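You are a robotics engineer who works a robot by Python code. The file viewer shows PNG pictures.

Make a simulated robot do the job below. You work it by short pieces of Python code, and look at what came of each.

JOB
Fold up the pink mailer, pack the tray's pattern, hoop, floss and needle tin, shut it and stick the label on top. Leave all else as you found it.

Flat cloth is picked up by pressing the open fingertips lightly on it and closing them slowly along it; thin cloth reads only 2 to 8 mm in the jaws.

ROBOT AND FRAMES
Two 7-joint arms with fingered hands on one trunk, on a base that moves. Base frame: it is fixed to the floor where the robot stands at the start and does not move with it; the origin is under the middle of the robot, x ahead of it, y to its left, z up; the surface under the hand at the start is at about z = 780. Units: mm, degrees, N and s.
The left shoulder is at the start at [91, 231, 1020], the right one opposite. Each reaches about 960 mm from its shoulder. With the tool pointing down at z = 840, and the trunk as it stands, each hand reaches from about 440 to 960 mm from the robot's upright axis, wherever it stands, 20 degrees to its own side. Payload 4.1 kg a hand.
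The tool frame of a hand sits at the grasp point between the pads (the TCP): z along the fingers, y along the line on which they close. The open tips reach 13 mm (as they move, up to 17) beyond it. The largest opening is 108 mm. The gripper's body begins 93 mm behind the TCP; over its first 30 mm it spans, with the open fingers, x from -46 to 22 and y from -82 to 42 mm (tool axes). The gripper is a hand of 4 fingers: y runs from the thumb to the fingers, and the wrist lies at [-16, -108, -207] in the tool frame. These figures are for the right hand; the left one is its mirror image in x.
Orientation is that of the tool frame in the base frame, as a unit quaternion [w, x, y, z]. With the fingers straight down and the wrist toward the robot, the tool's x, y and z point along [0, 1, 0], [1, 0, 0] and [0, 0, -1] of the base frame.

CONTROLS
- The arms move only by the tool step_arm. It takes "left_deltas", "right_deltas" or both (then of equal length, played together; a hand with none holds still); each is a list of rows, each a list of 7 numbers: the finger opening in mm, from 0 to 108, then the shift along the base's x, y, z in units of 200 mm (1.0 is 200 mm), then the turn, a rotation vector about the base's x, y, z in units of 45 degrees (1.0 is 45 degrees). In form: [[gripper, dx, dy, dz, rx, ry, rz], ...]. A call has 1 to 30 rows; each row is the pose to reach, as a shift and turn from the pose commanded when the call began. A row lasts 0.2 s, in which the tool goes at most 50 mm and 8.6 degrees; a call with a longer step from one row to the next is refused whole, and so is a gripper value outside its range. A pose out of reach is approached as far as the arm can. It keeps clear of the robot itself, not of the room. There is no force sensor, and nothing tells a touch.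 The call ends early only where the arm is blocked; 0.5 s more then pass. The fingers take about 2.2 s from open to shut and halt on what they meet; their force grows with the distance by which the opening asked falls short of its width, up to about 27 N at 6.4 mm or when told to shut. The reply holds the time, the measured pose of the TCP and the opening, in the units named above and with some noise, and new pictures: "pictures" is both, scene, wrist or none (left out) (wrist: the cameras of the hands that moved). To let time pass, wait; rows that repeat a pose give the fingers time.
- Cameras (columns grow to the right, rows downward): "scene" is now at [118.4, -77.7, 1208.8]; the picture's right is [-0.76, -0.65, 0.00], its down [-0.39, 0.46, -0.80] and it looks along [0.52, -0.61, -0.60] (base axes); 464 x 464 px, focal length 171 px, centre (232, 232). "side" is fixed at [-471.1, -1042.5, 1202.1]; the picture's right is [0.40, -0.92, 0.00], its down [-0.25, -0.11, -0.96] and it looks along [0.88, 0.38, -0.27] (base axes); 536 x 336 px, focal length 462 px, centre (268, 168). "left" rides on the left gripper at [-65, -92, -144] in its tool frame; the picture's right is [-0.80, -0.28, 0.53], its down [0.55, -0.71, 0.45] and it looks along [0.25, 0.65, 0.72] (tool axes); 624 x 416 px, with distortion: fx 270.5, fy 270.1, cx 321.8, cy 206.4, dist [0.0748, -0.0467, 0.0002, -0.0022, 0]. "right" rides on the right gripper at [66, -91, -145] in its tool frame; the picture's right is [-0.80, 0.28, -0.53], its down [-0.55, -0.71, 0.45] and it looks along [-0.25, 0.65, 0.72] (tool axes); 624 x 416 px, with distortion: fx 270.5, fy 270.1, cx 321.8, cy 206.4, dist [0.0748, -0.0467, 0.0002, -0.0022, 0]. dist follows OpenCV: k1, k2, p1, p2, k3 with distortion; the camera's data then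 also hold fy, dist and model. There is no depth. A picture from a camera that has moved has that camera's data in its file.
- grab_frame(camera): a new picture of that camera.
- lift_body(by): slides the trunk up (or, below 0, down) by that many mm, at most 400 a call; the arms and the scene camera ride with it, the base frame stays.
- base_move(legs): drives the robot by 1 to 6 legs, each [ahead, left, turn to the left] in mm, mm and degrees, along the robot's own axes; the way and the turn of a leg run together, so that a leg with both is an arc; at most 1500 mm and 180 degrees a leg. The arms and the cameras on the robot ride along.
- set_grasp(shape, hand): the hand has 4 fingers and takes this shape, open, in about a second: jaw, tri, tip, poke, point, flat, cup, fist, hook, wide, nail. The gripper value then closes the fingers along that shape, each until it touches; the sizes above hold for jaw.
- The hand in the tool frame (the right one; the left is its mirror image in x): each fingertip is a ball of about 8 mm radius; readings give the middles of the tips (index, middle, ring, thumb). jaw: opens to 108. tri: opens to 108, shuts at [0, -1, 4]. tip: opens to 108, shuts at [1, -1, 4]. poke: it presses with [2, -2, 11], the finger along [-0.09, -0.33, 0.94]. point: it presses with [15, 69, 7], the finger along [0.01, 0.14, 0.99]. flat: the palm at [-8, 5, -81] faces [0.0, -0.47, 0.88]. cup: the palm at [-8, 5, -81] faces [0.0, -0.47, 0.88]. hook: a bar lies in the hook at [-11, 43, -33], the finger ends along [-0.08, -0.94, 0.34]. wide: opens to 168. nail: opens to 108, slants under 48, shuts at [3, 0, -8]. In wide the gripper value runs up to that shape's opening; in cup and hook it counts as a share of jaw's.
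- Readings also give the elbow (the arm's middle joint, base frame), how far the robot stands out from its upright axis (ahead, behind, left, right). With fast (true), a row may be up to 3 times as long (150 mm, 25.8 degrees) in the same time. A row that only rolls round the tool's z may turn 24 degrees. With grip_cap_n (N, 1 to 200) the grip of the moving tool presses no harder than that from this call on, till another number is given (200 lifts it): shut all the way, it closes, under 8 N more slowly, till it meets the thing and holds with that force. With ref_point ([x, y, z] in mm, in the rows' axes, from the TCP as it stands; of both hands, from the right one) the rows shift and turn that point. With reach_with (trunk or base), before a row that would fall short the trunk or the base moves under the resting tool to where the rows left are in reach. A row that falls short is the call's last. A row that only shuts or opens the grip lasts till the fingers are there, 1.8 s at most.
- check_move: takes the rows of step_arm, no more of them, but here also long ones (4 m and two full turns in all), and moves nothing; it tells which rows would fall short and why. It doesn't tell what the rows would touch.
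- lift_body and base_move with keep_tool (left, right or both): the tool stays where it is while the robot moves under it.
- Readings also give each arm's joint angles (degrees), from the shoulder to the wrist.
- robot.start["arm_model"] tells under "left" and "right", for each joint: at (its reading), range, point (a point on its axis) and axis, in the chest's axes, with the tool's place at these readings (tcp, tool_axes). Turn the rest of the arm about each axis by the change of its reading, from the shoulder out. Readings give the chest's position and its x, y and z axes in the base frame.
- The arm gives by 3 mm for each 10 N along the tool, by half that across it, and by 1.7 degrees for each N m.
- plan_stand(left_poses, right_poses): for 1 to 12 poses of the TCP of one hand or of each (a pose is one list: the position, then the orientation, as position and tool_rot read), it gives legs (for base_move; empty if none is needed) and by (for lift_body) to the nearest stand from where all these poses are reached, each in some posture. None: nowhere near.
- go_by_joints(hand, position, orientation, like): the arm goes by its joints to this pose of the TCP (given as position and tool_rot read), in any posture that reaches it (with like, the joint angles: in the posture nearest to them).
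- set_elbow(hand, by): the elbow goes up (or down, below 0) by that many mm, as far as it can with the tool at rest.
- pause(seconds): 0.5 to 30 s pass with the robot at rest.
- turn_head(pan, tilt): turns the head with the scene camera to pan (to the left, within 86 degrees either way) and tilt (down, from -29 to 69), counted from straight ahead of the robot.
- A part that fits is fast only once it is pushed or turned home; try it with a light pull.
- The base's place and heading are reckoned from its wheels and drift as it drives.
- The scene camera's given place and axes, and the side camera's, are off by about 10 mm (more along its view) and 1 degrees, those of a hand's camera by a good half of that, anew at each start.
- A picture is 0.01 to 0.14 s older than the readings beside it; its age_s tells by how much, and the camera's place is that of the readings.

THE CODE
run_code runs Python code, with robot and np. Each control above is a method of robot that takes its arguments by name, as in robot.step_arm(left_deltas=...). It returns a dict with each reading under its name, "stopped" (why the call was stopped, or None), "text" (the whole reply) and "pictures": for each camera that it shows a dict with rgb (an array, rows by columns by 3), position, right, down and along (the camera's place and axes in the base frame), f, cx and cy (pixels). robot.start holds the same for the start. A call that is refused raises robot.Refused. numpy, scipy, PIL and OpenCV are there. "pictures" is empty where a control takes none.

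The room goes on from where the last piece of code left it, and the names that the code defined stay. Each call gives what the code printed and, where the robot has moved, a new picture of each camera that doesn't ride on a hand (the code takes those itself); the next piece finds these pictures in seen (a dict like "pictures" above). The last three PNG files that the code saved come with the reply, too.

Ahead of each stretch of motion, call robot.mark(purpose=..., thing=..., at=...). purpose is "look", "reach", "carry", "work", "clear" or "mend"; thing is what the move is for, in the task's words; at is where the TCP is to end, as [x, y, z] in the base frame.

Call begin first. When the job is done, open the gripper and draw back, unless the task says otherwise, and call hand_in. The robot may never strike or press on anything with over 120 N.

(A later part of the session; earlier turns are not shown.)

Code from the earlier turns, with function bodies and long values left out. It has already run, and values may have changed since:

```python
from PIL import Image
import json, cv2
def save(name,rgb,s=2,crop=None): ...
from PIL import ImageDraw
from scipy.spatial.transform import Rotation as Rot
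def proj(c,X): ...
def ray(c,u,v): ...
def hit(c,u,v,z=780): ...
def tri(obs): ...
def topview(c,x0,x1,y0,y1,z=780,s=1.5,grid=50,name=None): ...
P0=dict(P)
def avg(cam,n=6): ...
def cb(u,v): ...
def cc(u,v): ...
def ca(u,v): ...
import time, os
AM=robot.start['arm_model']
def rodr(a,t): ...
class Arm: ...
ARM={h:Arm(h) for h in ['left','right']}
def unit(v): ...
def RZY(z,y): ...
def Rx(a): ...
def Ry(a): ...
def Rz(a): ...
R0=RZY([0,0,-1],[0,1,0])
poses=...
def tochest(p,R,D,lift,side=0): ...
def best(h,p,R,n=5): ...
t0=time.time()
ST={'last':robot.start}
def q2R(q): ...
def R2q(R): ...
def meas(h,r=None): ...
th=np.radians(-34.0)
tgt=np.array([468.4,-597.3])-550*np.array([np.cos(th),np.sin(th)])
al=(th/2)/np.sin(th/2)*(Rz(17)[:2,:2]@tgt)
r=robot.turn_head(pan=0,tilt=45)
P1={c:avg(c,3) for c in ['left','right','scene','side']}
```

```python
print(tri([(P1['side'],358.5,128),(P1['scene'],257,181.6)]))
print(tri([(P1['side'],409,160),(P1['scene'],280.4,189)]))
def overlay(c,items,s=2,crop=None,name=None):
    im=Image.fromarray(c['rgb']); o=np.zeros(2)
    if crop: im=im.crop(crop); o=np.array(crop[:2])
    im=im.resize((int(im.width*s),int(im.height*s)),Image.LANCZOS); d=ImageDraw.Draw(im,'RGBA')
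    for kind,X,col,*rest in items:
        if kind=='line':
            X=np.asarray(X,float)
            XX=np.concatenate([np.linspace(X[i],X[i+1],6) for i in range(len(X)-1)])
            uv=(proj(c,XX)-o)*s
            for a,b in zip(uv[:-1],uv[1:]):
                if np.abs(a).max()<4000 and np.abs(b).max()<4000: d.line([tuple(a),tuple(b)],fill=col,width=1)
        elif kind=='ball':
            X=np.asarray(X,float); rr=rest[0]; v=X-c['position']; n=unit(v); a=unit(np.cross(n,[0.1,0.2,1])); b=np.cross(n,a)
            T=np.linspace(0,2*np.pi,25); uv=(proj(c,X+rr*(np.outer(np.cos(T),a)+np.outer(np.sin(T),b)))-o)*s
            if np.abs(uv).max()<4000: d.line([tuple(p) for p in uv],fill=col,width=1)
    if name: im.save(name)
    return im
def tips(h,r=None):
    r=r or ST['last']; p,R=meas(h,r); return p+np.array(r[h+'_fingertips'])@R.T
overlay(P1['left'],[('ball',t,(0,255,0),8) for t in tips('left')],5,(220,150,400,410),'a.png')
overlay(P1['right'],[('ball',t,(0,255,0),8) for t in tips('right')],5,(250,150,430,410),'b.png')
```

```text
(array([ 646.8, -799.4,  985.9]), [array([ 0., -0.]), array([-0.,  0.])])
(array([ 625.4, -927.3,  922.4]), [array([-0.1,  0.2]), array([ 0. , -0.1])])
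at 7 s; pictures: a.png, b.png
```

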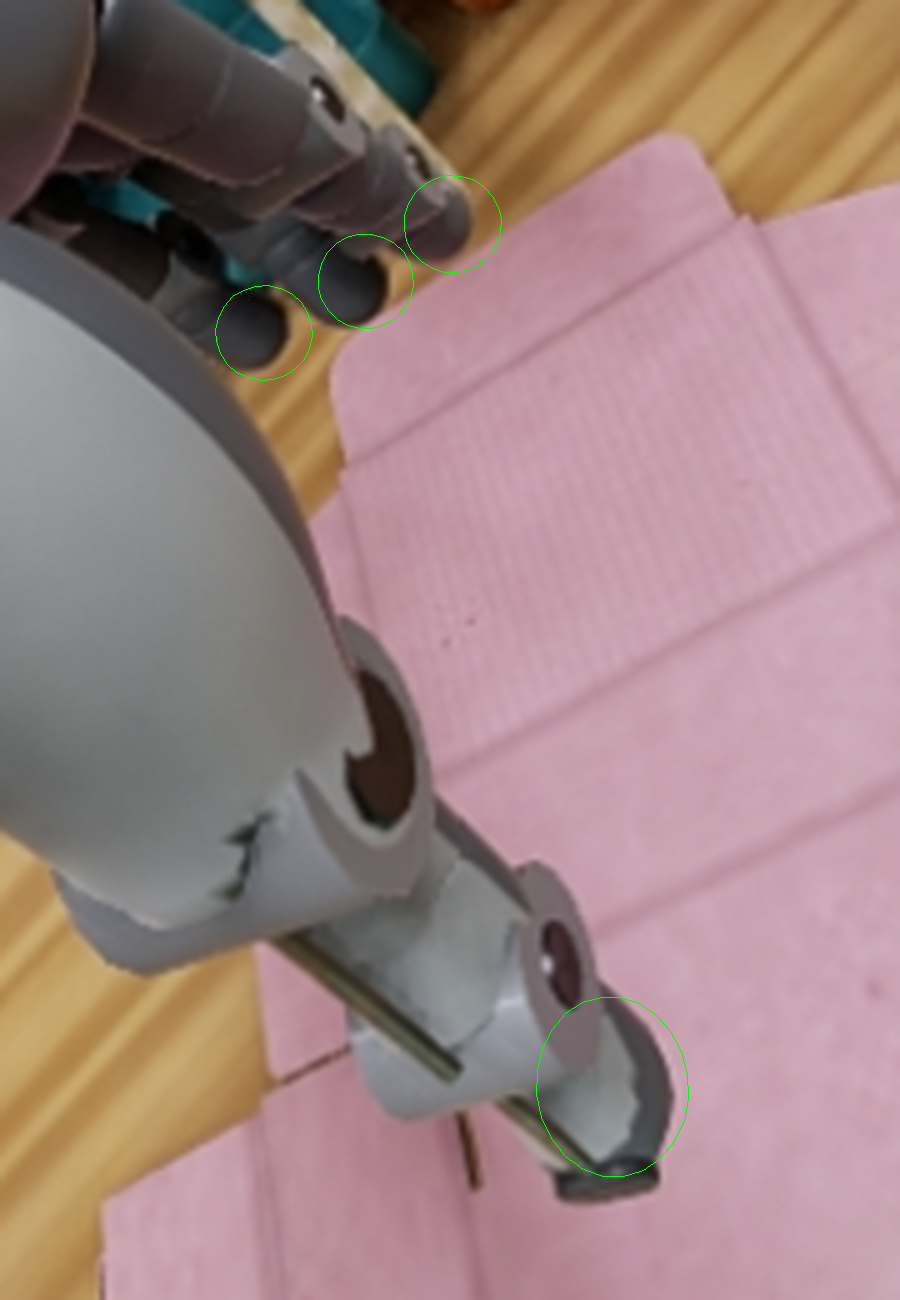

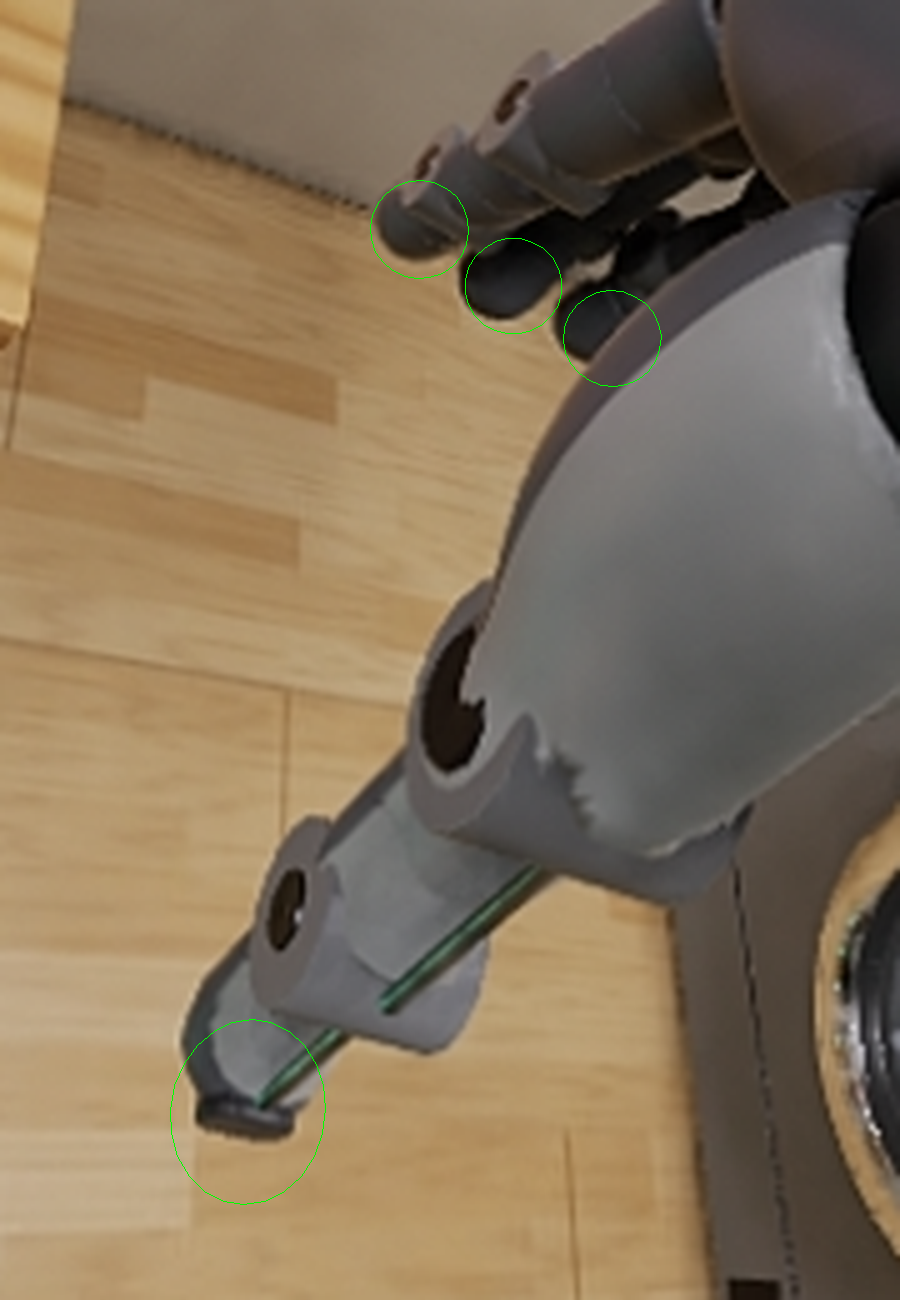

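```python
from scipy.optimize import least_squares
CORR={c:np.zeros(6) for c in ['left','right','scene','side']}
def cfix(c,x):
    Rc=np.column_stack([c['right'],c['down'],c['along']]); Rn=Rc@Rot.from_rotvec(np.radians(x[3:])).as_matrix()
    d=dict(c); d['position']=np.asarray(c['position'])+Rc@x[:3]; d['right'],d['down'],d['along']=Rn.T; return d
DIM=dict(W=111,D=148,eo=177,eb=3,ec=47,ecx=153,ecy=61,H=67,ehx=109,so=183,si=190,ie=257,iy=8,sx=107,s1=21,s2=49,lx=104,L=143,wo=161,w1=62,w2=109,oy=1,F=60,fx=100)
def mpt(n,d):
    s=1 if n[0]=='R' else -1; k=n[1:]; D=d['D']
    T={'F':(d['W'],0.5),'B':(d['W'],D-0.5),
     'eF1':(d['eo'],-d['eb']),'eF2':(d['eo'],-d['ec']),'eF3':(d['ecx'],-d['ecy']),'eF4':(d['ehx'],-d['H']),
     'eB1':(d['eo'],D+d['eb']),'eB2':(d['eo'],D+d['ec']),'eB3':(d['ecx'],D+d['ecy']),'eB4':(d['ehx'],D+d['H']),
     'oF':(d['so'],d['oy']),'oB':(d['so'],D-d['oy']),'iF':(d['ie'],d['iy']),'iB':(d['ie'],D-d['iy']),
     's1':(d['sx'],d['s1']),'s2':(d['sx'],d['s2']),'s3':(d['sx'],D-d['s2']),'s4':(d['sx'],D-d['s1']),
     'w0':(d['lx'],D+d['H']+1),'w1':(d['wo'],D+d['H']+d['w1']),'w2':(d['wo'],D+d['H']+d['w2']),'w3':(d['lx'],D+d['H']+d['L']-3),'f0':(d['fx'],D+d['H']+d['L'])}
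    x,y=T[k]; return np.array([s*x,y,0.])
OBS=[]  # (camname,cam,epoch,name,u,v,sigma)
def addobs(cn,c,ep,d,o=(0,0),s=1,sig=0.7):
    c={k:v for k,v in c.items() if k!='rgb'}
    for n,(u,v) in d.items(): OBS.append((cn,c,ep,n,o[0]+u/s,o[1]+v/s,sig))
addobs('right',P0['right'],0,dict(LF=(432,637),LiF=(170,103),LiB=(590,68),LoF=(290,372),LoB=(735,270),LeF1=(278,388),LeF2=(80,435),LeF3=(70,545),LeF4=(150,745),Ls1=(515,622),Ls2=(610,588),Ls3=(742,535),LeB1=(750,283),LeB2=(850,258)),(195,115),6)
addobs('right',P0['right'],0,dict(RF=(652,762),RB=(988,350),ReB1=(1140,585),ReB2=(1208,480),ReB3=(1175,375),Rw1=(1280,275),Rw2=(1327,200),RiB=(1310,930),Rs1=(703,668),Rs2=(773,572),Rs3=(888,450),Rs4=(938,382)),(245,255),6)
addobs('left',P1['left'],1,dict(RB=(800,502),Rs4=(822,567),Rs3=(869,656),Rs2=(962,820),Rs1=(1024,939),ReB1=(973,412),ReB2=(895,298),ReB3=(818,302),ReB4=(712,348),Rw0=(692,348),Rw1=(752,163),Rw2=(695,81),Rw3=(568,120),Rf0=(547,115),Lf0=(240,313),RoB=(1003,416),RiB=(1245,323),RoF=(1360,918),ReF1=(1340,945),LeB1=(180,804),LoB=(172,825),LiB=(44,902),Ls3=(341,890)),(230,165),4)
addobs('right',P1['right'],1,dict(RB=(582,483),RF=(63,737),Rs4=(505,497),Rs3=(412,544),Rs2=(244,622),Rs1=(130,677),ReB1=(815,630),ReB2=(924,570),ReB3=(880,497),ReB4=(758,395),Rw0=(745,381),Rw1=(1043,450),Rw2=(1139,397),Rw3=(1038,262),RiB=(1030,823),RiF=(670,1087),RoF=(355,922),ReF1=(308,925),ReF2=(128,1042)),(0,0),6)
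addobs('scene',P1['scene'],1,dict(LiF=(220,1277),LiB=(255,1160),RiF=(861,1299),RiB=(830,1177),LF=(398,1291),RF=(680,1297),LB=(420,1157),RB=(664,1165),LeF2=(299,1338),ReF2=(773,1357),Lf0=(454,1023),Rf0=(634,1026)),(130,0),5)
sd=dict(LF=(287,264),RF=(638,478),RB=(998,372),LB=(625,189),LiF=(140,156),LiB=(412,98),RiF=(945,655),RiB=(1300,540),ReB1=(1145,440),ReB2=(1252,408),Rw0=(1140,328),Lw0=(780,164),Rw2=(1497,317),Rw3=(1412,255),Lw3=(1055,110),LeF2=(85,237),ReF2=(620,600),ReF1=(745,555))
addobs('side',P0['side'],0,sd,(190,165),7)
HOBS=[('left',P1['left'],tips('left'),[(220+u/5,150+v/5) for u,v in [(432,222),(343,286),(245,330),(600,1100)]]),('right',P1['right'],tips('right'),[(250+u/5,150+v/5) for u,v in [(420,218),(503,276),(597,322),(255,1042)]])]
EP={0:np.array([468.4,-597.3,-34.2]),1:np.array([468.4,-597.3,-34.2])}
ZT=782.0
def m2b(P,e,z): return np.array([e[0],e[1],z])+np.asarray(P,float)@Rz(e[2]-90).T
def calib(verbose=True):
    global ZT
    cams=list(CORR); dk=list(DIM); ek=list(EP)
    x0=np.r_[np.concatenate([CORR[c] for c in cams]),[DIM[k] for k in dk],np.concatenate([EP[k] for k in ek]),ZT]
    def un(x):
        C={c:x[6*i:6*i+6] for i,c in enumerate(cams)}; n=24; d=dict(zip(dk,x[n:n+len(dk)])); n+=len(dk)
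        return C,d,{k:x[n+3*i:n+3*i+3] for i,k in enumerate(ek)},x[-1]
    def f(x):
        C,d,E,z=un(x); r=[]; cache={}
        for cn,c,ep,n,u,v,sg in OBS:
            if id(c) not in cache: cache[id(c)]=cfix(c,C[cn])
            r+=list((proj(cache[id(c)],m2b(mpt(n,d),E[ep],z))-[u,v])/sg)
        for cn,c,T,uv in HOBS: r+=list(((proj(cfix(c,C[cn]),T)-np.array(uv))/1.3).ravel())
        for c in cams: r+=list(C[c]/(np.array([3.5,3.5,4.5,.4,.4,.4])*(1 if c in('left','right') else 1.8)))
        r+=[(d[k]-DIM[k])/10 for k in dk]; r+=[(z-ZPRIOR[0])/ZPRIOR[1]]
        if 0 in E and 1 in E: r+=list((E[0]-E[1])/[6,6,1])
        return np.array(r)
    s=least_squares(f,x0,loss='soft_l1'); C,d,E,z=un(s.x)
    cov=np.linalg.inv(s.jac.T@s.jac)
    CORR.update(C); DIM.update(d); EP.update(E); ZT=z
    if verbose:
        for c in C: print(c,np.round(C[c],2).tolist())
        print({k:round(float(v),1) for k,v in d.items()}); print(E,z,np.sqrt(cov[-1,-1]))
        r=f(s.x); print('rms',np.sqrt(np.mean(r[:2*len(OBS)]**2)),[(OBS[i][0],OBS[i][3],r[2*i:2*i+2].round(1).tolist()) for i in range(len(OBS)) if np.abs(r[2*i:2*i+2]).max()>2.2])
ZPRIOR=(782,4)
calib()
```

```text
left [1.25, -0.05, 1.9, 0.07, 0.47, 0.4]
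right [-1.01, 2.68, -8.15, 0.16, 0.28, -0.23]
scene [0.99, 4.22, -11.36, -0.39, -0.0, -0.2]
side [0.55, -0.98, -0.51, -0.29, 0.1, 0.18]
{'W': 113.9, 'D': 152.6, 'eo': 181.6, 'eb': 3.2, 'ec': 50.4, 'ecx': 157.8, 'ecy': 63.5, 'H': 68.2, 'ehx': 112.7, 'so': 187.1, 'si': 190.0, 'ie': 262.3, 'iy': 8.6, 'sx': 109.3, 's1': 22.1, 's2': 52.1, 'lx': 106.3, 'L': 143.6, 'wo': 166.2, 'w1': 63.6, 'w2': 115.9, 'oy': 1.9, 'F': 60.0, 'fx': 98.7}
{0: array([ 465. , -599. ,  -34.1]), 1: array([ 466.5, -593.9,  -33.6])} 781.4501639373754 1.9245626106703206
rms 0.7597890503816872 [('left', 'ReF1', [4.3, 0.4]), ('side', 'Lw3', [-2.7, -0.3])]
at 7 s; pictures: none, as the robot has not moved
```

```python
def C(cn,c): return cfix(c,CORR[cn])
MF={'e':EP[1].copy()}; Z0=780.0
def M(P): return m2b(P,MF['e'],Z0)
def MR(R): return Rz(MF['e'][2]-90)@R
def B2M(P): return (np.asarray(P,float)-[MF['e'][0],MF['e'][1],Z0])@Rz(MF['e'][2]-90)
def mtop(c,X0,X1,Y0,Y1,z=1.5,s=2,grid=20,name=None):
    X,Y=np.meshgrid(np.arange(X0,X1,1/s),np.arange(Y1,Y0,-1/s))
    uv=proj(c,M(np.stack([X,Y,np.full_like(X,z)],-1))).astype(np.float32)
    im=Image.fromarray(cv2.remap(c['rgb'],uv[...,0]-0.5,uv[...,1]-0.5,cv2.INTER_CUBIC)); d=ImageDraw.Draw(im,'RGBA')
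    if grid:
        for x in range(int(np.ceil(X0/grid)*grid),int(X1)+1,grid): d.line([((x-X0)*s,0),((x-X0)*s,im.height)],fill=(0,0,255,40)); d.text(((x-X0)*s+2,2),str(x),fill=(0,0,0))
        for y in range(int(np.ceil(Y0/grid)*grid),int(Y1)+1,grid): d.line([(0,(Y1-y)*s),(im.width,(Y1-y)*s)],fill=(0,0,255,40)); d.text((2,(Y1-y)*s),str(y),fill=(0,0,0))
    if name: im.save(name)
    return im
mtop(C('right',P1['right']),60,520,-100,160,s=3,name='a.png',z=0)
overlay(C('side',P1['side']),[('ball',t,(0,255,0),8) for t in tips('right')],7,(320,0,480,150),'b.png')
mtop(C('scene',P1['scene']),-800,520,-350,500,s=1.1,grid=50,name='c.png',z=0)
```

```text
at 7 s; pictures: a.png, b.png, c.png
```

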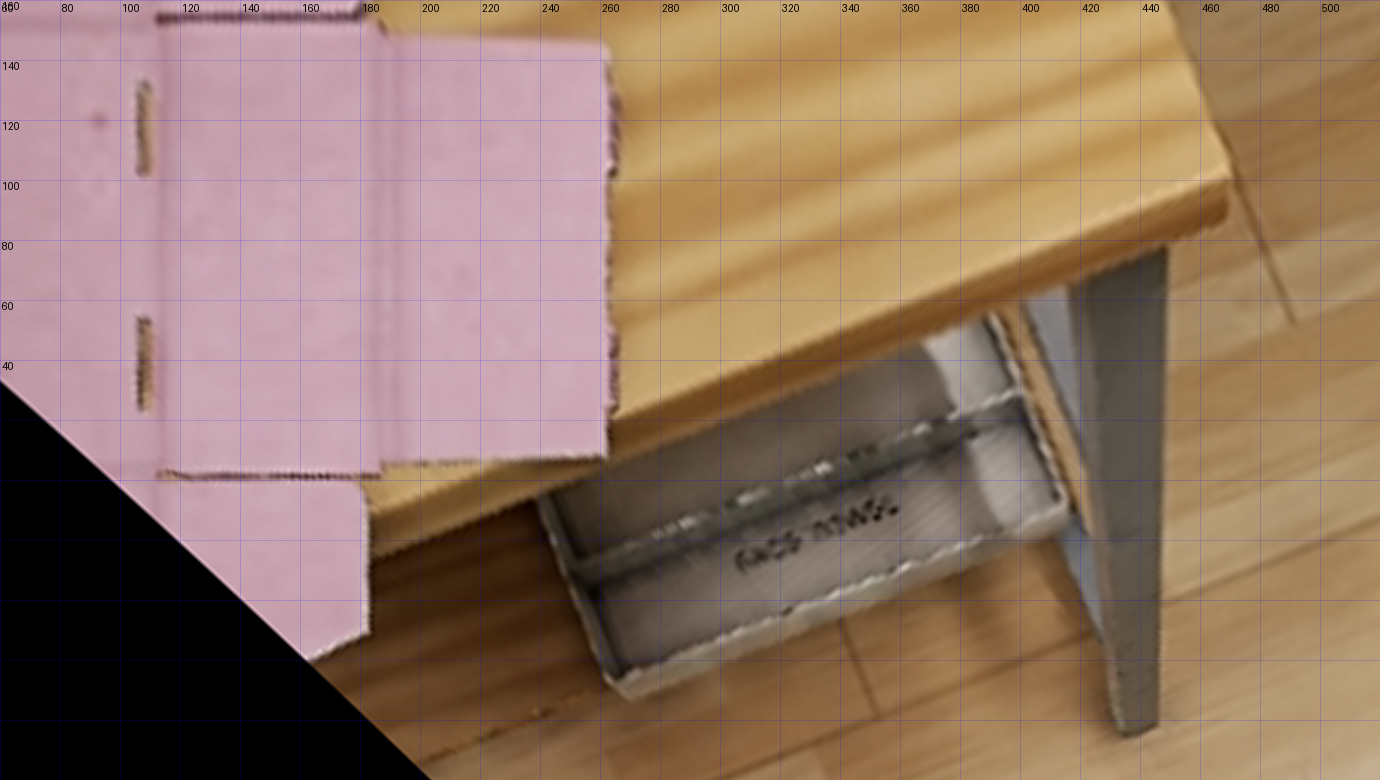

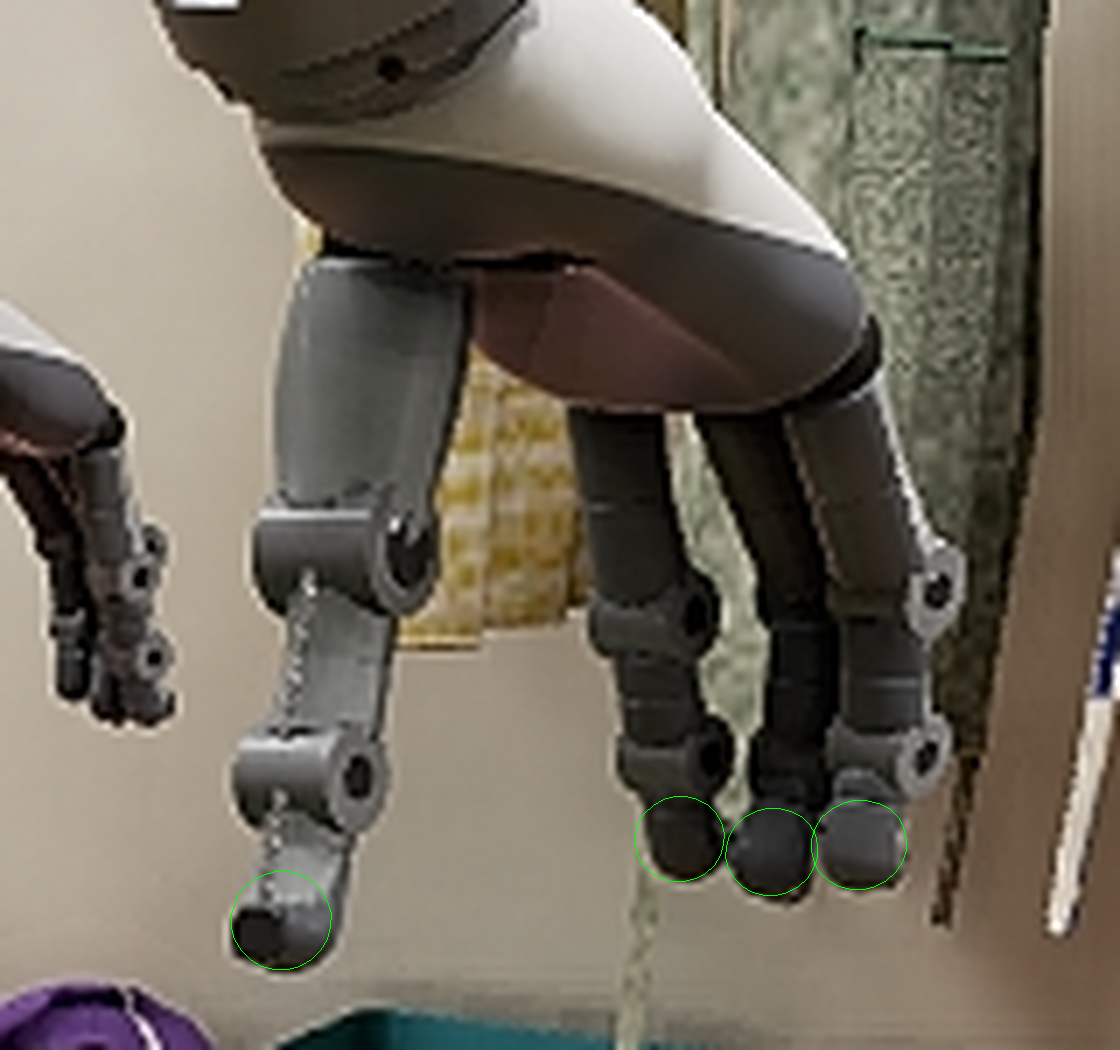

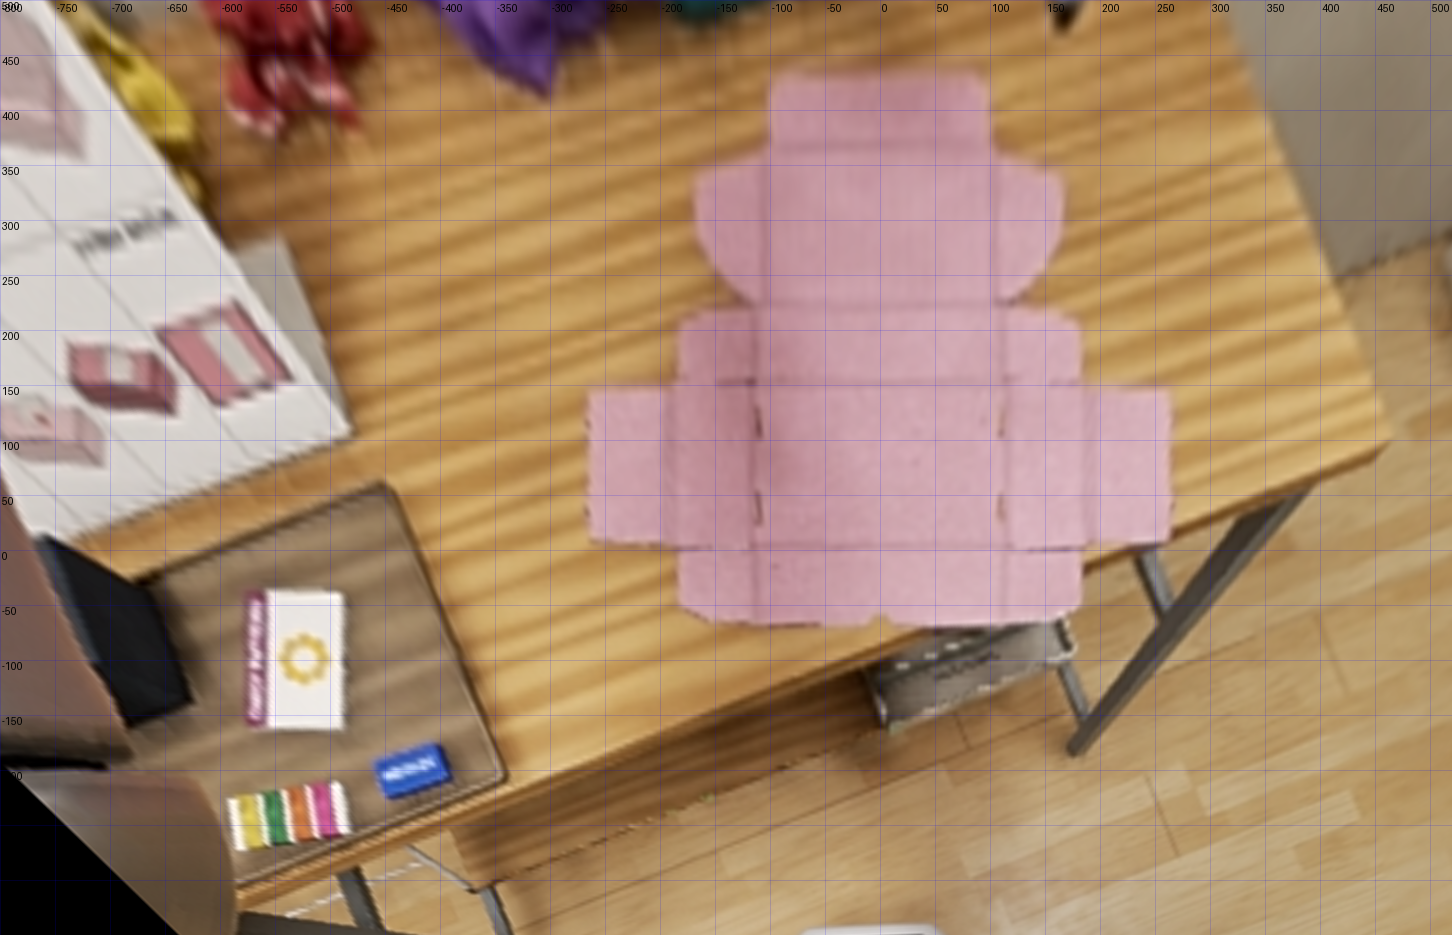

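```python
cs=C('side',P1['side']); cr=C('right',P1['right']); p,R=meas('right')
def S(u,v): return (cs,320+u/7,v/7)
def Rr(u,v): return (cr,250+u/5,150+v/5)
for n,a,b in [('th tip',S(282,918),Rr(255,1042)),('thJ2',S(305,775),Rr(378,950)),('thJ1',S(340,555),Rr(585,765)),('nail',S(255,935),Rr(245,1118)),('idxDIP',S(672,760),Rr(465,195)),('idxPIP',S(655,620),Rr(555,135)),('idx',S(680,840),Rr(420,218))]:
    X,e=tri([a,b]); print(n,R.T@(X-p),e)
def onx(o,x):
    c,u,v=o; d=R.T@ray(c,u,v); q=R.T@(c['position']-p); return q+d*(x-q[0])/d[0]
for n,o,x in [('thumb base',S(390,270),-3),('ringPIP',S(935,592),-42),('ringDIP',S(928,760),-39),('ringMCP',S(825,370),-35),('idxMCP',S(610,400),14),('palm low',S(640,412),-10),('back',S(860,290),-42)]: print(n,onx(o,x))

CMD={h:list(meas(h))+[108.0] for h in ['left','right']}
def sync(h): CMD[h][0],CMD[h][1]=meas(h)
from scipy.spatial.transform import Slerp
from scipy.ndimage import gaussian_filter1d
def dense(wps,v,w,blend=0.0):
    # wps: list of (p,R,g); returns time-parametrised samples (time in rows)
    T=[0.]
    for a,b in zip(wps[:-1],wps[1:]):
        vv=b[3] if len(b)>3 else v
        T.append(T[-1]+max(np.linalg.norm(b[0]-a[0])/vv,np.degrees(Rot.from_matrix(b[1]@a[1].T).magnitude())/w,abs(b[2]-a[2])/11,1e-3))
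    return np.array(T)
def traj(h,wps,v=40,w=7.5,n=None,sm=0.6,start=None):
    """wps in the base frame; rounded corners, eased ends"""
    W=[tuple(start or CMD[h])]+[(np.array(x[0],float),x[1],x[2])+tuple(x[3:]) for x in wps]
    T=dense(W,v,w); pad=1.6*sm
    tt=np.arange(-4,T[-1]+4,0.02); tc=np.clip(tt,0,T[-1])
    Pp=np.array([np.interp(tc,T,[x[0][i] for x in W]) for i in range(3)]).T
    Q=Slerp(T,Rot.from_matrix([x[1] for x in W]))(tc).as_quat()
    for i in range(1,len(Q)):
        if Q[i]@Q[i-1]<0: Q[i]*=-1
    G=np.interp(tc,T,[x[2] for x in W])
    if sm>0: Pp=gaussian_filter1d(Pp,sm/0.02,axis=0,mode='nearest'); Q=gaussian_filter1d(Q,sm/0.02,axis=0,mode='nearest')
    N=n or int(np.ceil(T[-1]+2*pad*0.6)); N=max(N,1)
    ts=np.linspace(-pad*0.6,T[-1]+pad*0.6,N+1)[1:]; out=[]
    for t in ts[:-1]:
        i=int(round((t+4)/0.02)); out.append((Pp[i],Rot.from_quat(Q[i]).as_matrix(),float(G[i])))
    out.append(W[-1][:3]); return out
def mw(P,R,g,*v): return (M(P),MR(R),g)+v
def rows_of(h,seq):
    p0,R0_,_=CMD[h]
    return [[float(np.clip(g,0,168))]+list(map(float,(p-p0)/200))+list(map(float,np.degrees(Rot.from_matrix(R@R0_.T).as_rotvec())/45)) for p,R,g in seq]
def status(r=None):
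    r=r or ST['last']
    for h in ['left','right']:
        p,R=meas(h,r); print(h,'M',B2M(p),'err',MR(np.eye(3)).T@(p-CMD[h][0]),'rot',round(np.degrees(Rot.from_matrix(R@CMD[h][1].T).magnitude()),1),'gap',r[h+'_finger_gap'],'q',np.round(r[h+'_joint angles']).astype(int).tolist(),'elb',B2M(r[h+'_elbow']).round())
def play(left=None,right=None,quiet=False,**kw):
    S_={h:list(s) for h,s in [('left',left),('right',right)] if s}
    N=max(len(s) for s in S_.values())
    for h in S_: S_[h]+=[S_[h][-1]]*(N-len(S_[h]))
    k=int(np.ceil(N/30)); step=int(np.ceil(N/k))
    for i in range(0,N,step):
        a={h+'_deltas':rows_of(h,s[i:i+step]) for h,s in S_.items()}
        r=robot.step_arm(**a,**kw); ST['last']=r
        if r['stopped']:
            print('STOPPED',r['stopped']); print(r['text'])
            for h in S_: sync(h)
            return False
        for h,s in S_.items(): CMD[h]=list(s[i:i+step][-1])
    if not quiet: status()
    return True
def check(left=None,right=None):
    for h,s in [('left',left),('right',right)]:
        if s:
            idx=np.unique(np.linspace(0,len(s)-1,min(30,len(s))).round().astype(int))
            r=robot.check_move(**{h+'_deltas':rows_of(h,[s[i] for i in idx])}); print(h,len(s),r['text'][:600])
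Lpin=Rz(-55)@R0
tl=traj('left',[mw([-10,85,60],Lpin,108),mw([-10,85,20],Lpin,108,15)])
check(left=tl)
tr=traj('right',[mw([150,-90,60],Rz(25)@Rx(45)@R0,108)])
check(right=tr); status()
```

```text
th tip [ -6.9 -61.2   2.1] [array([-0.1,  0. ]), array([ 0.1, -0.1])]
thJ2 [ -5.1 -54.9 -20.8] [array([ 0.5, -0.3]), array([-1.1,  0.6])]
thJ1 [ -0.4 -44.7 -55.2] [array([ 0.5, -0.4]), array([-1.4,  0.6])]
nail [ -8.7 -68.2   3.5] [array([ 0.5, -0.2]), array([-1. ,  0.6])]
idxDIP [  8.6  56.3 -11. ] [array([-0.1,  0.1]), array([ 0.1, -0.1])]
idxPIP [  9.7  48.9 -37. ] [array([-0.2,  0.2]), array([ 0.5, -0.2])]
idx [ 8.8 61.4  4.3] [array([ 0.2, -0.2]), array([-0.3,  0.2])]
thumb base [ -3.  -40.8 -99.3]
ringPIP [-42.   55.9 -46.3]
ringDIP [-39.   64.  -16.5]
ringMCP [-35.   29.1 -83.3]
idxMCP [ 14.   37.  -76.4]
palm low [-10.   14.8 -76. ]
back [-42.   26.3 -96.1]
left 12 left hand would fall short: row 9, 10, 11, 12 (row 9: joint 7 at its end (1 is at the shoulder); short by 4.0 mm and 1.0 degrees; another posture of the arm reaches the last pose; with reach_with the robot looks for a place from which the rows are in reach)
left fingertips at the last pose, as now bent (base frame): [[535.0, -693.0, 798.0], [554.0, -693.0, 798.0], [572.0, -693.0, 802.0], [547.0, -570.0, 800.0]]
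right 13 right hand would fall short: row 10, 11, 12, 13 (row 10: joint 1, 2 at its end (1 is at the shoulder); short by 20.0 mm and 2.0 degrees; another posture of the arm reaches the last pose; with reach_with the robot looks for a place from which the rows are in reach)
right fingertips at the last pose, as now bent (base frame): [[356.0, -666.0, 882.0], [353.0, -684.0, 882.0], [348.0, -702.0, 885.0], [267.0, -668.0, 797.0]]
left M [ 88.  118.5 282.1] err [0. 0. 0.] rot 0.0 gap 107.7 q [108, 26, -79, 74, -106, 79, -107] elb [-241.  -98.  515.]
right M [ 507.5 -102.4  319. ] err [0. 0. 0.] rot 0.0 gap 107.7 q [23, 147, -56, 118, -14, 24, 137] elb [ 467. -516.  666.]
at 7 s; pictures: scene, side
```

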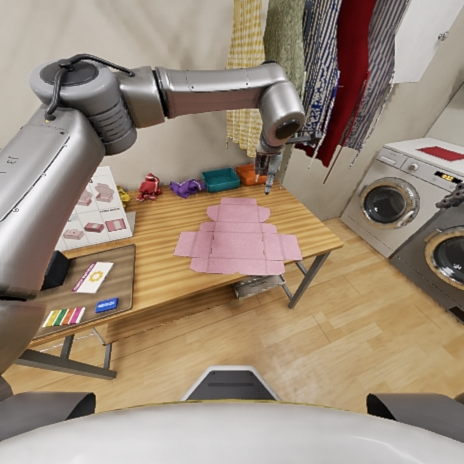

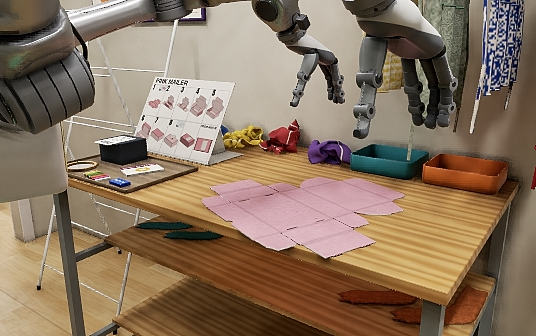

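```python
BOX=dict(f=0,b=0,lid=0,flap=0,wL=0,wR=0,eFL=0,eFR=0,eBL=0,eBR=0,sL=0,s1L=0,s2L=0,sR=0,s1R=0,s2R=0)
def T4(R=np.eye(3),t=(0,0,0)):
    T=np.eye(4); T[:3,:3]=R; T[:3,3]=t; return T
def hinge(R,p): p=np.array(p,float); return T4(R,p-R@p)
def panel_T(a,T0=np.eye(4)):
    d=DIM; W,D,H=d['W'],d['D'],d['H']; zc=0.8
    T={'floor':T0}
    T['f']=T0@hinge(Rx(-a['f']),[0,0,zc]); T['b']=T0@hinge(Rx(a['b']),[0,D,zc])
    T['lid']=T['b']@hinge(Rx(a['lid']),[0,D+H+.5,zc]); T['flap']=T['lid']@hinge(Rx(a['flap']),[0,D+H+d['L']+1,zc])
    for S_,s in [('L',-1),('R',1)]:
        T['w'+S_]=T['lid']@hinge(Ry(-s*a['w'+S_]),[s*(d['lx']-1),0,zc])
        T['eF'+S_]=T['f']@hinge(Ry(-s*a['eF'+S_]),[s*d['ehx'],0,zc]); T['eB'+S_]=T['b']@hinge(Ry(-s*a['eB'+S_]),[s*d['ehx'],0,zc])
        T['s'+S_]=T0@hinge(Ry(-s*a['s'+S_]),[s*(W+1.3),0,zc]); T['s1'+S_]=T['s'+S_]@hinge(Ry(-s*a['s1'+S_]),[s*(d['so']-1.3),0,zc]); T['s2'+S_]=T['s1'+S_]@hinge(Ry(-s*a['s2'+S_]),[s*(d['so']+5),0,zc])
    return T
def flatpolys():
    d=DIM; W,D,H=d['W'],d['D'],d['H']; y1=D+H+.5; y2=D+H+d['L']+1; e=d['ehx']; lx=d['lx']-1; so=d['so']
    Q={'floor':[(-W,0),(W,0),(W,D),(-W,D)],'f':[(-e,0),(e,0),(e,-H),(-e,-H)],'b':[(-e,D),(e,D),(e,y1),(-e,y1)],'lid':[(-lx,y1),(lx,y1),(lx,y2),(-lx,y2)],
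       'flap':[(-d['fx'],y2),(d['fx'],y2),(d['fx'],y2+d['F']-10),(d['fx']-10,y2+d['F']),(10-d['fx'],y2+d['F']),(-d['fx'],y2+d['F']-10)]}
    for S_,s in [('L',-1),('R',1)]:
        m=lambda L:[(s*x,y) for x,y in L]
        Q['w'+S_]=m([(lx,y1),(lx+20,y1+10),(lx+38,y1+27),(d['wo'],D+H+d['w1']),(d['wo'],D+H+d['w2']),(lx,y2-3)])
        Q['eF'+S_]=m([(e,-2),(d['eo'],-d['eb']),(d['eo'],-d['ec']),(d['ecx'],-d['ecy']),(e,-H+1)]); Q['eB'+S_]=m([(e,D+2),(d['eo'],D+d['eb']),(d['eo'],D+d['ec']),(d['ecx'],D+d['ecy']),(e,D+H-1)])
        Q['s'+S_]=m([(W+1.3,1),(so-1.3,1),(so-1.3,D-1),(W+1.3,D-1)]); Q['s1'+S_]=m([(so-1.3,4),(so+5,4),(so+5,D-4),(so-1.3,D-4)]); Q['s2'+S_]=m([(so+5,4),(d['ie'],d['iy']),(d['ie'],D-d['iy']),(so+5,D-4)])
    return {k:np.array([(x,y,0.8) for x,y in v]) for k,v in Q.items()}
def apT(T,P): return np.asarray(P,float)@T[:3,:3].T+T[:3,3]
def polys(a,T0=np.eye(4)):
    T=panel_T(a,T0); return {k:apT(T[k],v) for k,v in flatpolys().items()}
def boxitems(a,T0=np.eye(4),col=(0,255,0)): return [('line',M(np.vstack([v,v[:1]])),col) for v in polys(a,T0).values()]
def seg(a,b,ra,rb,nm,ds=5):
    a=np.array(a,float);b=np.array(b,float); n=max(2,int(np.linalg.norm(b-a)/ds)+1)
    return [(*(a+(b-a)*t),ra+(rb-ra)*t,nm) for t in np.linspace(0,1,n)]
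def handS(h,g):
    t=np.clip(g/108,0,1); L=lambda c,o:np.array(c)*(1-t)+np.array(o)*t; S_=[]; dz=4*t*(1-t)*4.0
    ch={'index':[(12,35,-80),L((10,31,-36),(9.7,49,-37)),L((9,18,-9),(8.6,56,-11)),L((9,8,4),(9,61,4.3))],
        'middle':[(-11,35,-83),L((-10,33,-38),(-10,52,-40)),L((-10,19,-10),(-10,59,-12)),L((-10,8,4),(-10,62.5,4))],
        'ring':[(-35,30,-83),L((-32,32,-42),(-32,54,-45)),L((-29,19,-14),(-29,62,-16)),L((-28,8,0),(-28.5,62,0))],
        'thumb':[(-3,-41,-99),L((0,-35,-52),(0,-45,-55)),L((1,-21,-18),(-5,-55,-21)),L((1,-9,3),(-7,-61,2.5))]}
    for k,c in ch.items():
        r=(15,12,10,8) if k=='thumb' else (10,10,9,8)
        c=[np.array(x,float) for x in c]; c[3]=c[3]+[0,0,dz*0.5]
        for i in range(3): S_+=seg(c[i],c[i+1],r[i],r[i+1],k)
    for x in (8,-12,-33): S_+=seg((x,22,-94),(x,-20,-115),18,20,'palm',12)
    S_+=seg((-16,-45,-128),(-16,-75,-163),36,38,'palm',15)+seg((-16,-75,-163),(-16,-108,-207),40,48,'wrist',15)
    S_+=seg((10,-75,-160),(66,-93,-150),12,12,'cam',10)+[(67,-94,-150,22,'cam')]
    A=np.array([s[:4] for s in S_],float)
    if h=='left': A[:,0]*=-1
    return A,[s[4] for s in S_]
def pdist(Pn,poly):
    n=unit(np.cross(poly[1]-poly[0],poly[2]-poly[0])); dn=(Pn-poly[0])@n; ins=np.ones(len(Pn),bool); de=np.full(len(Pn),1e9)
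    for i in range(len(poly)):
        a,b=poly[i],poly[(i+1)%len(poly)]; e=b-a; t=np.clip((Pn-a)@e/(e@e),0,1)
        de=np.minimum(de,np.linalg.norm(Pn-a-t[:,None]*e,axis=1)); ins&=np.cross(e,Pn-a)@n>=0
    return np.where(ins,np.abs(dn),de)
def handM(h,pose):
    A,N=handS(h,pose[2]); return B2M(pose[0]+A[:,:3]@pose[1].T),A[:,3],np.array(N)
def clear(h,pose,a,T0=np.eye(4),lim=8,other=None):
    Pn,r,N=handM(h,pose); out={}
    ob={k:pdist(Pn,v)-r-0.8 for k,v in polys(a,T0).items()}
    ob['table']=Pn[:,2]-r
    if other is not None:
        P2,r2,N2=handM('left' if h=='right' else 'right',other); ob['OTHER']=(np.linalg.norm(Pn[:,None]-P2[None],axis=2)-r[:,None]-r2[None]).min(1)-15
    for k,dd in ob.items():
        for nm in np.unique(N):
            m=dd[N==nm].min()
            if m<lim: out[k+'/'+nm]=round(float(m),1)
    return out
def chest(r=None):
    r=r or ST['last']; return np.array(r['chest position']),np.array(r['chest axes']).T
def ikb(h,pose,seed,it=60,center=0.05):
    c,A=chest(); q,e,Ps=ARM[h].ik(A.T@(pose[0]-c),A.T@pose[1],seed,it,center); return q,e,B2M(c+Ps@A.T)
def follow(h,seq,seed,every=1):
    q=np.array(seed,float)
    for i,s in enumerate(seq):
        q,e,Ps=ikb(h,s,q,25)
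        if i%every==0 or i==len(seq)-1: print(i,q.round().astype(int).tolist(),round(e,1),'elbow',Ps[3].round(),'wrist',Ps[5].round())
    return q
def jpath(h,q0,q1,n=8):
    c,A=chest()
    for t in np.linspace(0,1,n):
        p,R,Ps,_=ARM[h].fk(np.array(q0)*(1-t)+np.array(q1)*t); print(round(t,2),'tcp',B2M(c+A@p).round(),'elbow',B2M(c+A@Ps[3]).round(),'wrist',B2M(c+A@Ps[5]).round())
for h,pose,seed in [('left',mw([-10,85,100],Rz(-60)@R0,108),[57,43,-60,100,70,-58,3]),('right',mw([120,-110,110],Rz(25)@Rx(35)@R0,108),[20,35,-50,100,-50,-35,85])]:
    q,e,Ps=ikb(h,pose,seed); print(h,q,e); jpath(h,ST['last'][h+'_joint angles'],q)
```

```text
left [ 65.5  39.  -64.  107.4  65.  -59.   18.2] 5.092449425979854e-13
0.0 tcp [ 88. 115. 286.] elbow [-239.  -97.  513.] wrist [ 76.   6. 493.]
0.14 tcp [189.  24. 292.] elbow [-264.  -88.  479.] wrist [ 57.  -4. 483.]
0.29 tcp [243. -14. 377.] elbow [-289.  -83.  444.] wrist [ 32.  -3. 478.]
0.43 tcp [236.  33. 460.] elbow [-313.  -83.  408.] wrist [  3.  10. 467.]
0.57 tcp [181. 130. 464.] elbow [-338.  -88.  374.] wrist [-29.  28. 445.]
0.71 tcp [109. 201. 370.] elbow [-361.  -98.  340.] wrist [-61.  44. 409.]
0.86 tcp [ 43. 189. 225.] elbow [-384. -111.  307.] wrist [-89.  52. 362.]
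1.0 tcp [-10.  85. 100.] elbow [-406. -129.  277.] wrist [-112.   45.  307.]
right [ 10.9  59.8 -62.5 142.  -32.4 -61.9  73.2] 116.33514169009548
0.0 tcp [ 506. -105.  322.] elbow [ 468. -516.  662.] wrist [ 527. -213.  528.]
0.14 tcp [482. -78. 239.] elbow [ 526. -483.  611.] wrist [ 518. -194.  439.]
0.29 tcp [440. -59. 167.] elbow [ 571. -451.  547.] wrist [ 491. -186.  357.]
0.43 tcp [384. -50. 110.] elbow [ 600. -424.  472.] wrist [ 449. -188.  287.]
0.57 tcp [321. -48.  71.] elbow [ 612. -402.  392.] wrist [ 397. -199.  233.]
0.71 tcp [259. -53.  51.] elbow [ 607. -386.  310.] wrist [ 339. -218.  197.]
0.86 tcp [202. -64.  48.] elbow [ 584. -377.  229.] wrist [ 282. -241.  180.]
1.0 tcp [156. -80.  56.] elbow [ 545. -376.  154.] wrist [ 229. -266.  178.]
at 7 s; pictures: none, as the robot has not moved
```

```python
def vline(p,z0,z1): return [np.r_[p[:2],z] for z in np.arange(z0,z1,20)]
uT=np.array([0.978,-0.208,0])
APR=np.array(vline([650,-799],985,1600)+vline([625,-927],920,1600)+vline([590,-1055],1000,1600)+[p for k in range(10) for b in ([650,-799,0],[625,-927,0],[590,-1055,0]) for p in vline(np.array(b)+uT*(30+30*k),1030,1600)])
def aprd(h,pose):
    A,N=handS(h,pose[2]); Pn=pose[0]+A[:,:3]@pose[1].T
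    return (np.linalg.norm(Pn[:,None]-APR[None],axis=2)-A[:,3:4]).min()
def jcheck(h,q0,q1,g=108):
    c,A=chest(); o=[]
    for t in np.linspace(0,1,11):
        p,R,Ps,_=ARM[h].fk(np.array(q0)*(1-t)+np.array(q1)*t); o.append(round(aprd(h,(c+A@p,A@R,g))))
    return o
Lpin=Rz(-70)@R0
for tp in [[-35,92,100],[-70,40,120],[-90,10,150]]:
    q,e,Ps=ikb('left',mw(tp,Lpin,108),[57,43,-60,100,70,-58,3]); print(tp,q,jcheck('left',ST['last']['left_joint angles'],q))
def tipoff(h,g,k):
    A,N=handS(h,g); return A[[i for i,n in enumerate(N) if n==k][-1],:3]
def at(h,k,P,R,g,*v): return mw(np.array(P,float)-R@tipoff(h,g,k),R,g,*v)
def frontpt(X,phi,r,n):
    a=np.radians(phi); return [X,-r*np.cos(a)-n*np.sin(a),0.8+r*np.sin(a)-n*np.cos(a)]
Rpre=at('right','thumb',[125,-125,45],Rz(20)@Rx(25)@R0,108)
q,e,Ps=ikb('right',Rpre,[20,35,-50,100,-50,-35,85]); print('R',q,e); jpath('right',ST['last']['right_joint angles'],q); qR=q
keys=[(0,61,24,35,20),(15,60,19,35,20),(30,58,14,35,20),(45,55,10,35,18),(60,52,9.5,32,14),(75,50,9,25,10),(90,50,9,18,5),(110,50,9,10,0)]
Lp=mw([-35,92,12],Lpin,108)
for phi,r_,n_,pit,psi in keys:
    w=at('right','thumb',frontpt(103,phi,r_,n_),Rz(psi)@Rx(pit)@R0,60); q,e,Ps=ikb('right',w,q,25)
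    print(phi,q.round(),round(e,1),clear('right',w,dict(BOX,f=phi),other=Lp),clear('left',Lp,dict(BOX,f=phi),lim=8) if phi==110 else '')
```

```text
[-35, 92, 100] [ 65.3  41.  -61.2 103.9  76.8 -58.6  -0.2] [82, 156, 203, 191, 146, 126, 63, 36, 28, 44, 144]
[-70, 40, 120] [ 63.1  49.6 -60.  117.   76.4 -59.    5.3] [82, 158, 206, 199, 164, 156, 91, 74, 64, 100, 198]
[-90, 10, 150] [ 63.5  55.1 -57.8 124.2  78.9 -60.    8.2] [82, 160, 210, 205, 176, 174, 109, 100, 91, 133, 229]
R [ 13.6  43.7 -56.6 142.  -16.6 -75.7  58.8] 47.50080548603809
0.0 tcp [ 506. -105.  322.] elbow [ 468. -516.  662.] wrist [ 527. -213.  528.]
0.14 tcp [474. -62. 239.] elbow [ 536. -478.  600.] wrist [ 516. -186.  433.]
0.29 tcp [423. -32. 169.] elbow [ 583. -440.  521.] wrist [ 482. -171.  347.]
0.43 tcp [359. -14. 114.] elbow [ 608. -407.  431.] wrist [ 430. -167.  277.]
0.57 tcp [292. -10.  76.] elbow [ 608. -380.  336.] wrist [ 367. -174.  226.]
0.71 tcp [225. -18.  55.] elbow [ 584. -361.  242.] wrist [ 299. -189.  197.]
0.86 tcp [165. -36.  47.] elbow [ 537. -350.  155.] wrist [ 234. -209.  188.]
1.0 tcp [111. -64.  50.] elbow [ 470. -348.   82.] wrist [ 177. -233.  199.]
0 [  5.  39. -53. 126. -35. -50.  67.] 0.0 {'f/thumb': -1.4, 'eFR/thumb': 0.8, 'table/thumb': -31.2} 
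15 [  6.  40. -54. 130. -33. -53.  65.] 0.0 {'f/thumb': 0.1, 'eFR/thumb': 2.5, 'table/thumb': -10.0} 
30 [  8.  40. -53. 132. -29. -56.  63.] 0.0 {'f/thumb': -0.4, 'eFR/thumb': 2.1} 
45 [ 11.  39. -52. 133. -27. -60.  62.] 0.0 {'f/thumb': -1.1, 'eFR/thumb': 1.8} 
60 [ 13.  36. -51. 133. -23. -68.  59.] 0.0 {'f/thumb': 0.7, 'eFR/thumb': 3.9} 
75 [ 18.  31. -48. 133. -15. -80.  55.] 0.0 {'f/thumb': 0.2, 'eFR/thumb': 4.4} 
90 [ 22.  26. -44. 130.  -9. -90.  52.] 0.0 {'f/thumb': 0.2, 'eFR/thumb': 4.4} 
110 [ 27.  24. -41. 125.  -1. -98.  54.] 0.0 {'f/thumb': 0.2, 'eFR/thumb': 4.4} {'floor/index': -1.9, 'floor/middle': -1.6, 'floor/ring': 2.4, 'floor/thumb': -0.1, 'table/index': -0.3, 'table/middle': 0.0, 'table/ring': 4.0, 'table/thumb': 1.5}
at 7 s; pictures: none, as the robot has not moved
```

```python
Rpre=at('right','thumb',[118,-100,35],Rz(20)@Rx(32)@R0,108); Lpre=mw([-65,45,115],Lpin,108)
robot.mark(purpose='reach',thing='pink mailer',at=list(map(float,Lpre[0])))
r=robot.lift_body(by=70); ST['last']=r; print(r['stopped'])
qL,e,_=ikb('left',Lpre,[57,43,-60,100,70,-58,3]); print(qL,e,jcheck('left',r['left_joint angles'],qL))
qR,e2,_=ikb('right',Rpre,[10,40,-53,120,-35,-50,67]); print(qR,e2); jpath('right',r['right_joint angles'],qR,6)
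def goj(h,pose,like):
    r=robot.go_by_joints(hand=h,position=list(map(float,pose[0])),orientation=list(map(float,R2q(pose[1]))),like=list(map(float,like))); ST['last']=r
    if r['stopped']: print('STOPPED',r['text']); sync(h)
    else: CMD[h][0],CMD[h][1]=pose[0],pose[1]
sync('left'); sync('right')
if e<2 and e2<2:
    goj('left',Lpre,qL)
    robot.mark(purpose='reach',thing='front wall of the pink mailer',at=list(map(float,Rpre[0])))
    goj('right',Rpre,qR)
status(); print(ST['last']['chest position'],ST['last']['robot x, y, heading'])
def snap(cams=('left','right'),n=2): return {c:avg(c,n) for c in cams}
P2=snap(['left','right','scene','side'])
overlay(C('left',P2['left']),boxitems(BOX),2,None,'a.png'); overlay(C('right',P2['right']),boxitems(BOX),2,None,'b.png')
```

```text
None
[ 56.5  45.  -62.3 112.6  69.1 -56.1   2.4] 4.751665087190288e-13 [81, 153, 200, 191, 154, 144, 82, 63, 57, 93, 192]
[  4.1  41.  -54.9 129.7 -32.9 -53.5  65.5] 3.154911710545685e-13
0.0 tcp [ 504. -104.  390.] elbow [ 467. -515.  730.] wrist [ 524. -212.  597.]
0.2 tcp [461. -59. 262.] elbow [ 557. -457.  636.] wrist [ 514. -176.  458.]
0.4 tcp [380. -35. 158.] elbow [ 605. -413.  510.] wrist [ 460. -167.  335.]
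0.6 tcp [279. -30.  91.] elbow [ 604. -390.  369.] wrist [ 376. -180.  243.]
0.8 tcp [179. -38.  64.] elbow [ 554. -390.  235.] wrist [ 277. -207.  193.]
1.0 tcp [ 94. -55.  69.] elbow [ 461. -408.  128.] wrist [ 178. -239.  188.]
Traceback (most recent call last):
  File "code15", line 13, in <module>
    goj('left',Lpre,qL)
    ~~~^^^^^^^^^^^^^^^^
  File "code15", line 8, in goj
    r=robot.go_by_joints(hand=h,position=list(map(float,pose[0])),orientation=list(map(float,R2q(pose[1]))),like=list(map(float,like))); ST['last']=r
Refused: it found no way there; nothing moved
at 8 s; pictures: scene, side
```

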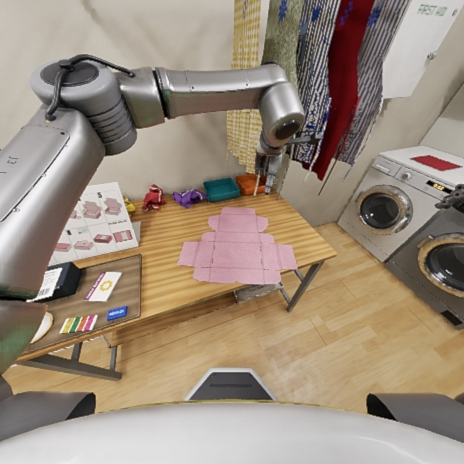

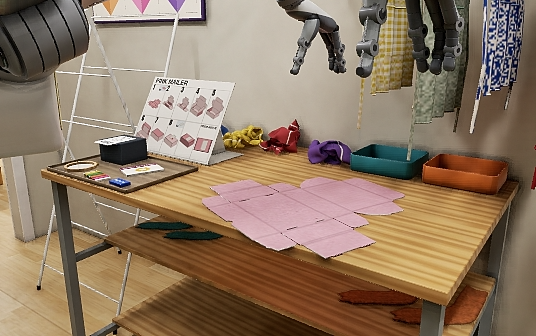

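```python
from scipy.optimize import minimize
def via(h,q0,q1,wrot=120):
    a=ARM[h]; q0=np.array(q0,float); q1=np.array(q1,float)
    def path(qm): return [a.fk(x) for x in np.r_[np.linspace(q0,qm,6),np.linspace(qm,q1,6)[1:]]]
    def cost(qm):
        F=path(qm); c=0
        for f,g in zip(F[:-1],F[1:]): c+=np.sum((f[0]-g[0])**2)+(wrot*Rot.from_matrix(f[1]@g[1].T).magnitude())**2+0.05*np.sum((f[2][3]-g[2][3])**2)
        return c
    s=minimize(cost,(q0+q1)/2,bounds=[(l+8,u-8) for l,u in a.rng],method='L-BFGS-B',options=dict(maxiter=60)); return s.x
q0=ST['last']['left_joint angles']; qm=via('left',q0,qL); print(qm)
jpath('left',q0,qm,5); jpath('left',qm,qL,5); print(jcheck('left',q0,qm),jcheck('left',qm,qL))
def fkb(h,q):
    c,A=chest(); p,R,_,_=ARM[h].fk(np.array(q,float)); return (c+A@p,A@R,108)
print(MR(np.eye(3)).T@fkb('left',qm)[1]*10)
```

```text
[ 101.1   50.2 -124.9  109.9  -38.    -7.5   -7. ]
0.0 tcp [ 86. 116. 354.] elbow [-241.  -96.  582.] wrist [ 74.   7. 561.]
0.25 tcp [108.  71. 297.] elbow [-285.  -97.  577.] wrist [ 23.   3. 504.]
0.5 tcp [106.  39. 269.] elbow [-330. -103.  570.] wrist [-37.  -5. 449.]
0.75 tcp [ 69.  46. 252.] elbow [-374. -115.  564.] wrist [-101.  -21.  398.]
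1.0 tcp [-21.  77. 218.] elbow [-417. -133.  557.] wrist [-168.  -46.  352.]
0.0 tcp [-21.  77. 218.] elbow [-417. -133.  557.] wrist [-168.  -46.  352.]
0.25 tcp [  3. 124. 243.] elbow [-425. -124.  495.] wrist [-133.  -29.  357.]
0.5 tcp [-22. 150. 219.] elbow [-435. -127.  432.] wrist [-127.   -6.  358.]
0.75 tcp [-53. 125. 160.] elbow [-446. -142.  371.] wrist [-142.   14.  346.]
1.0 tcp [-65.  45. 115.] elbow [-457. -169.  313.] wrist [-172.   23.  322.]
[81, 100, 121, 139, 157, 174, 187, 198, 203, 187, 187] [187, 166, 153, 144, 123, 107, 103, 112, 136, 164, 192]
[[ 7.3  2.4  6.4]
 [-5.4 -3.8  7.5]
 [ 4.2 -8.9 -1.5]]
at 8 s; pictures: none, as the robot has not moved
```

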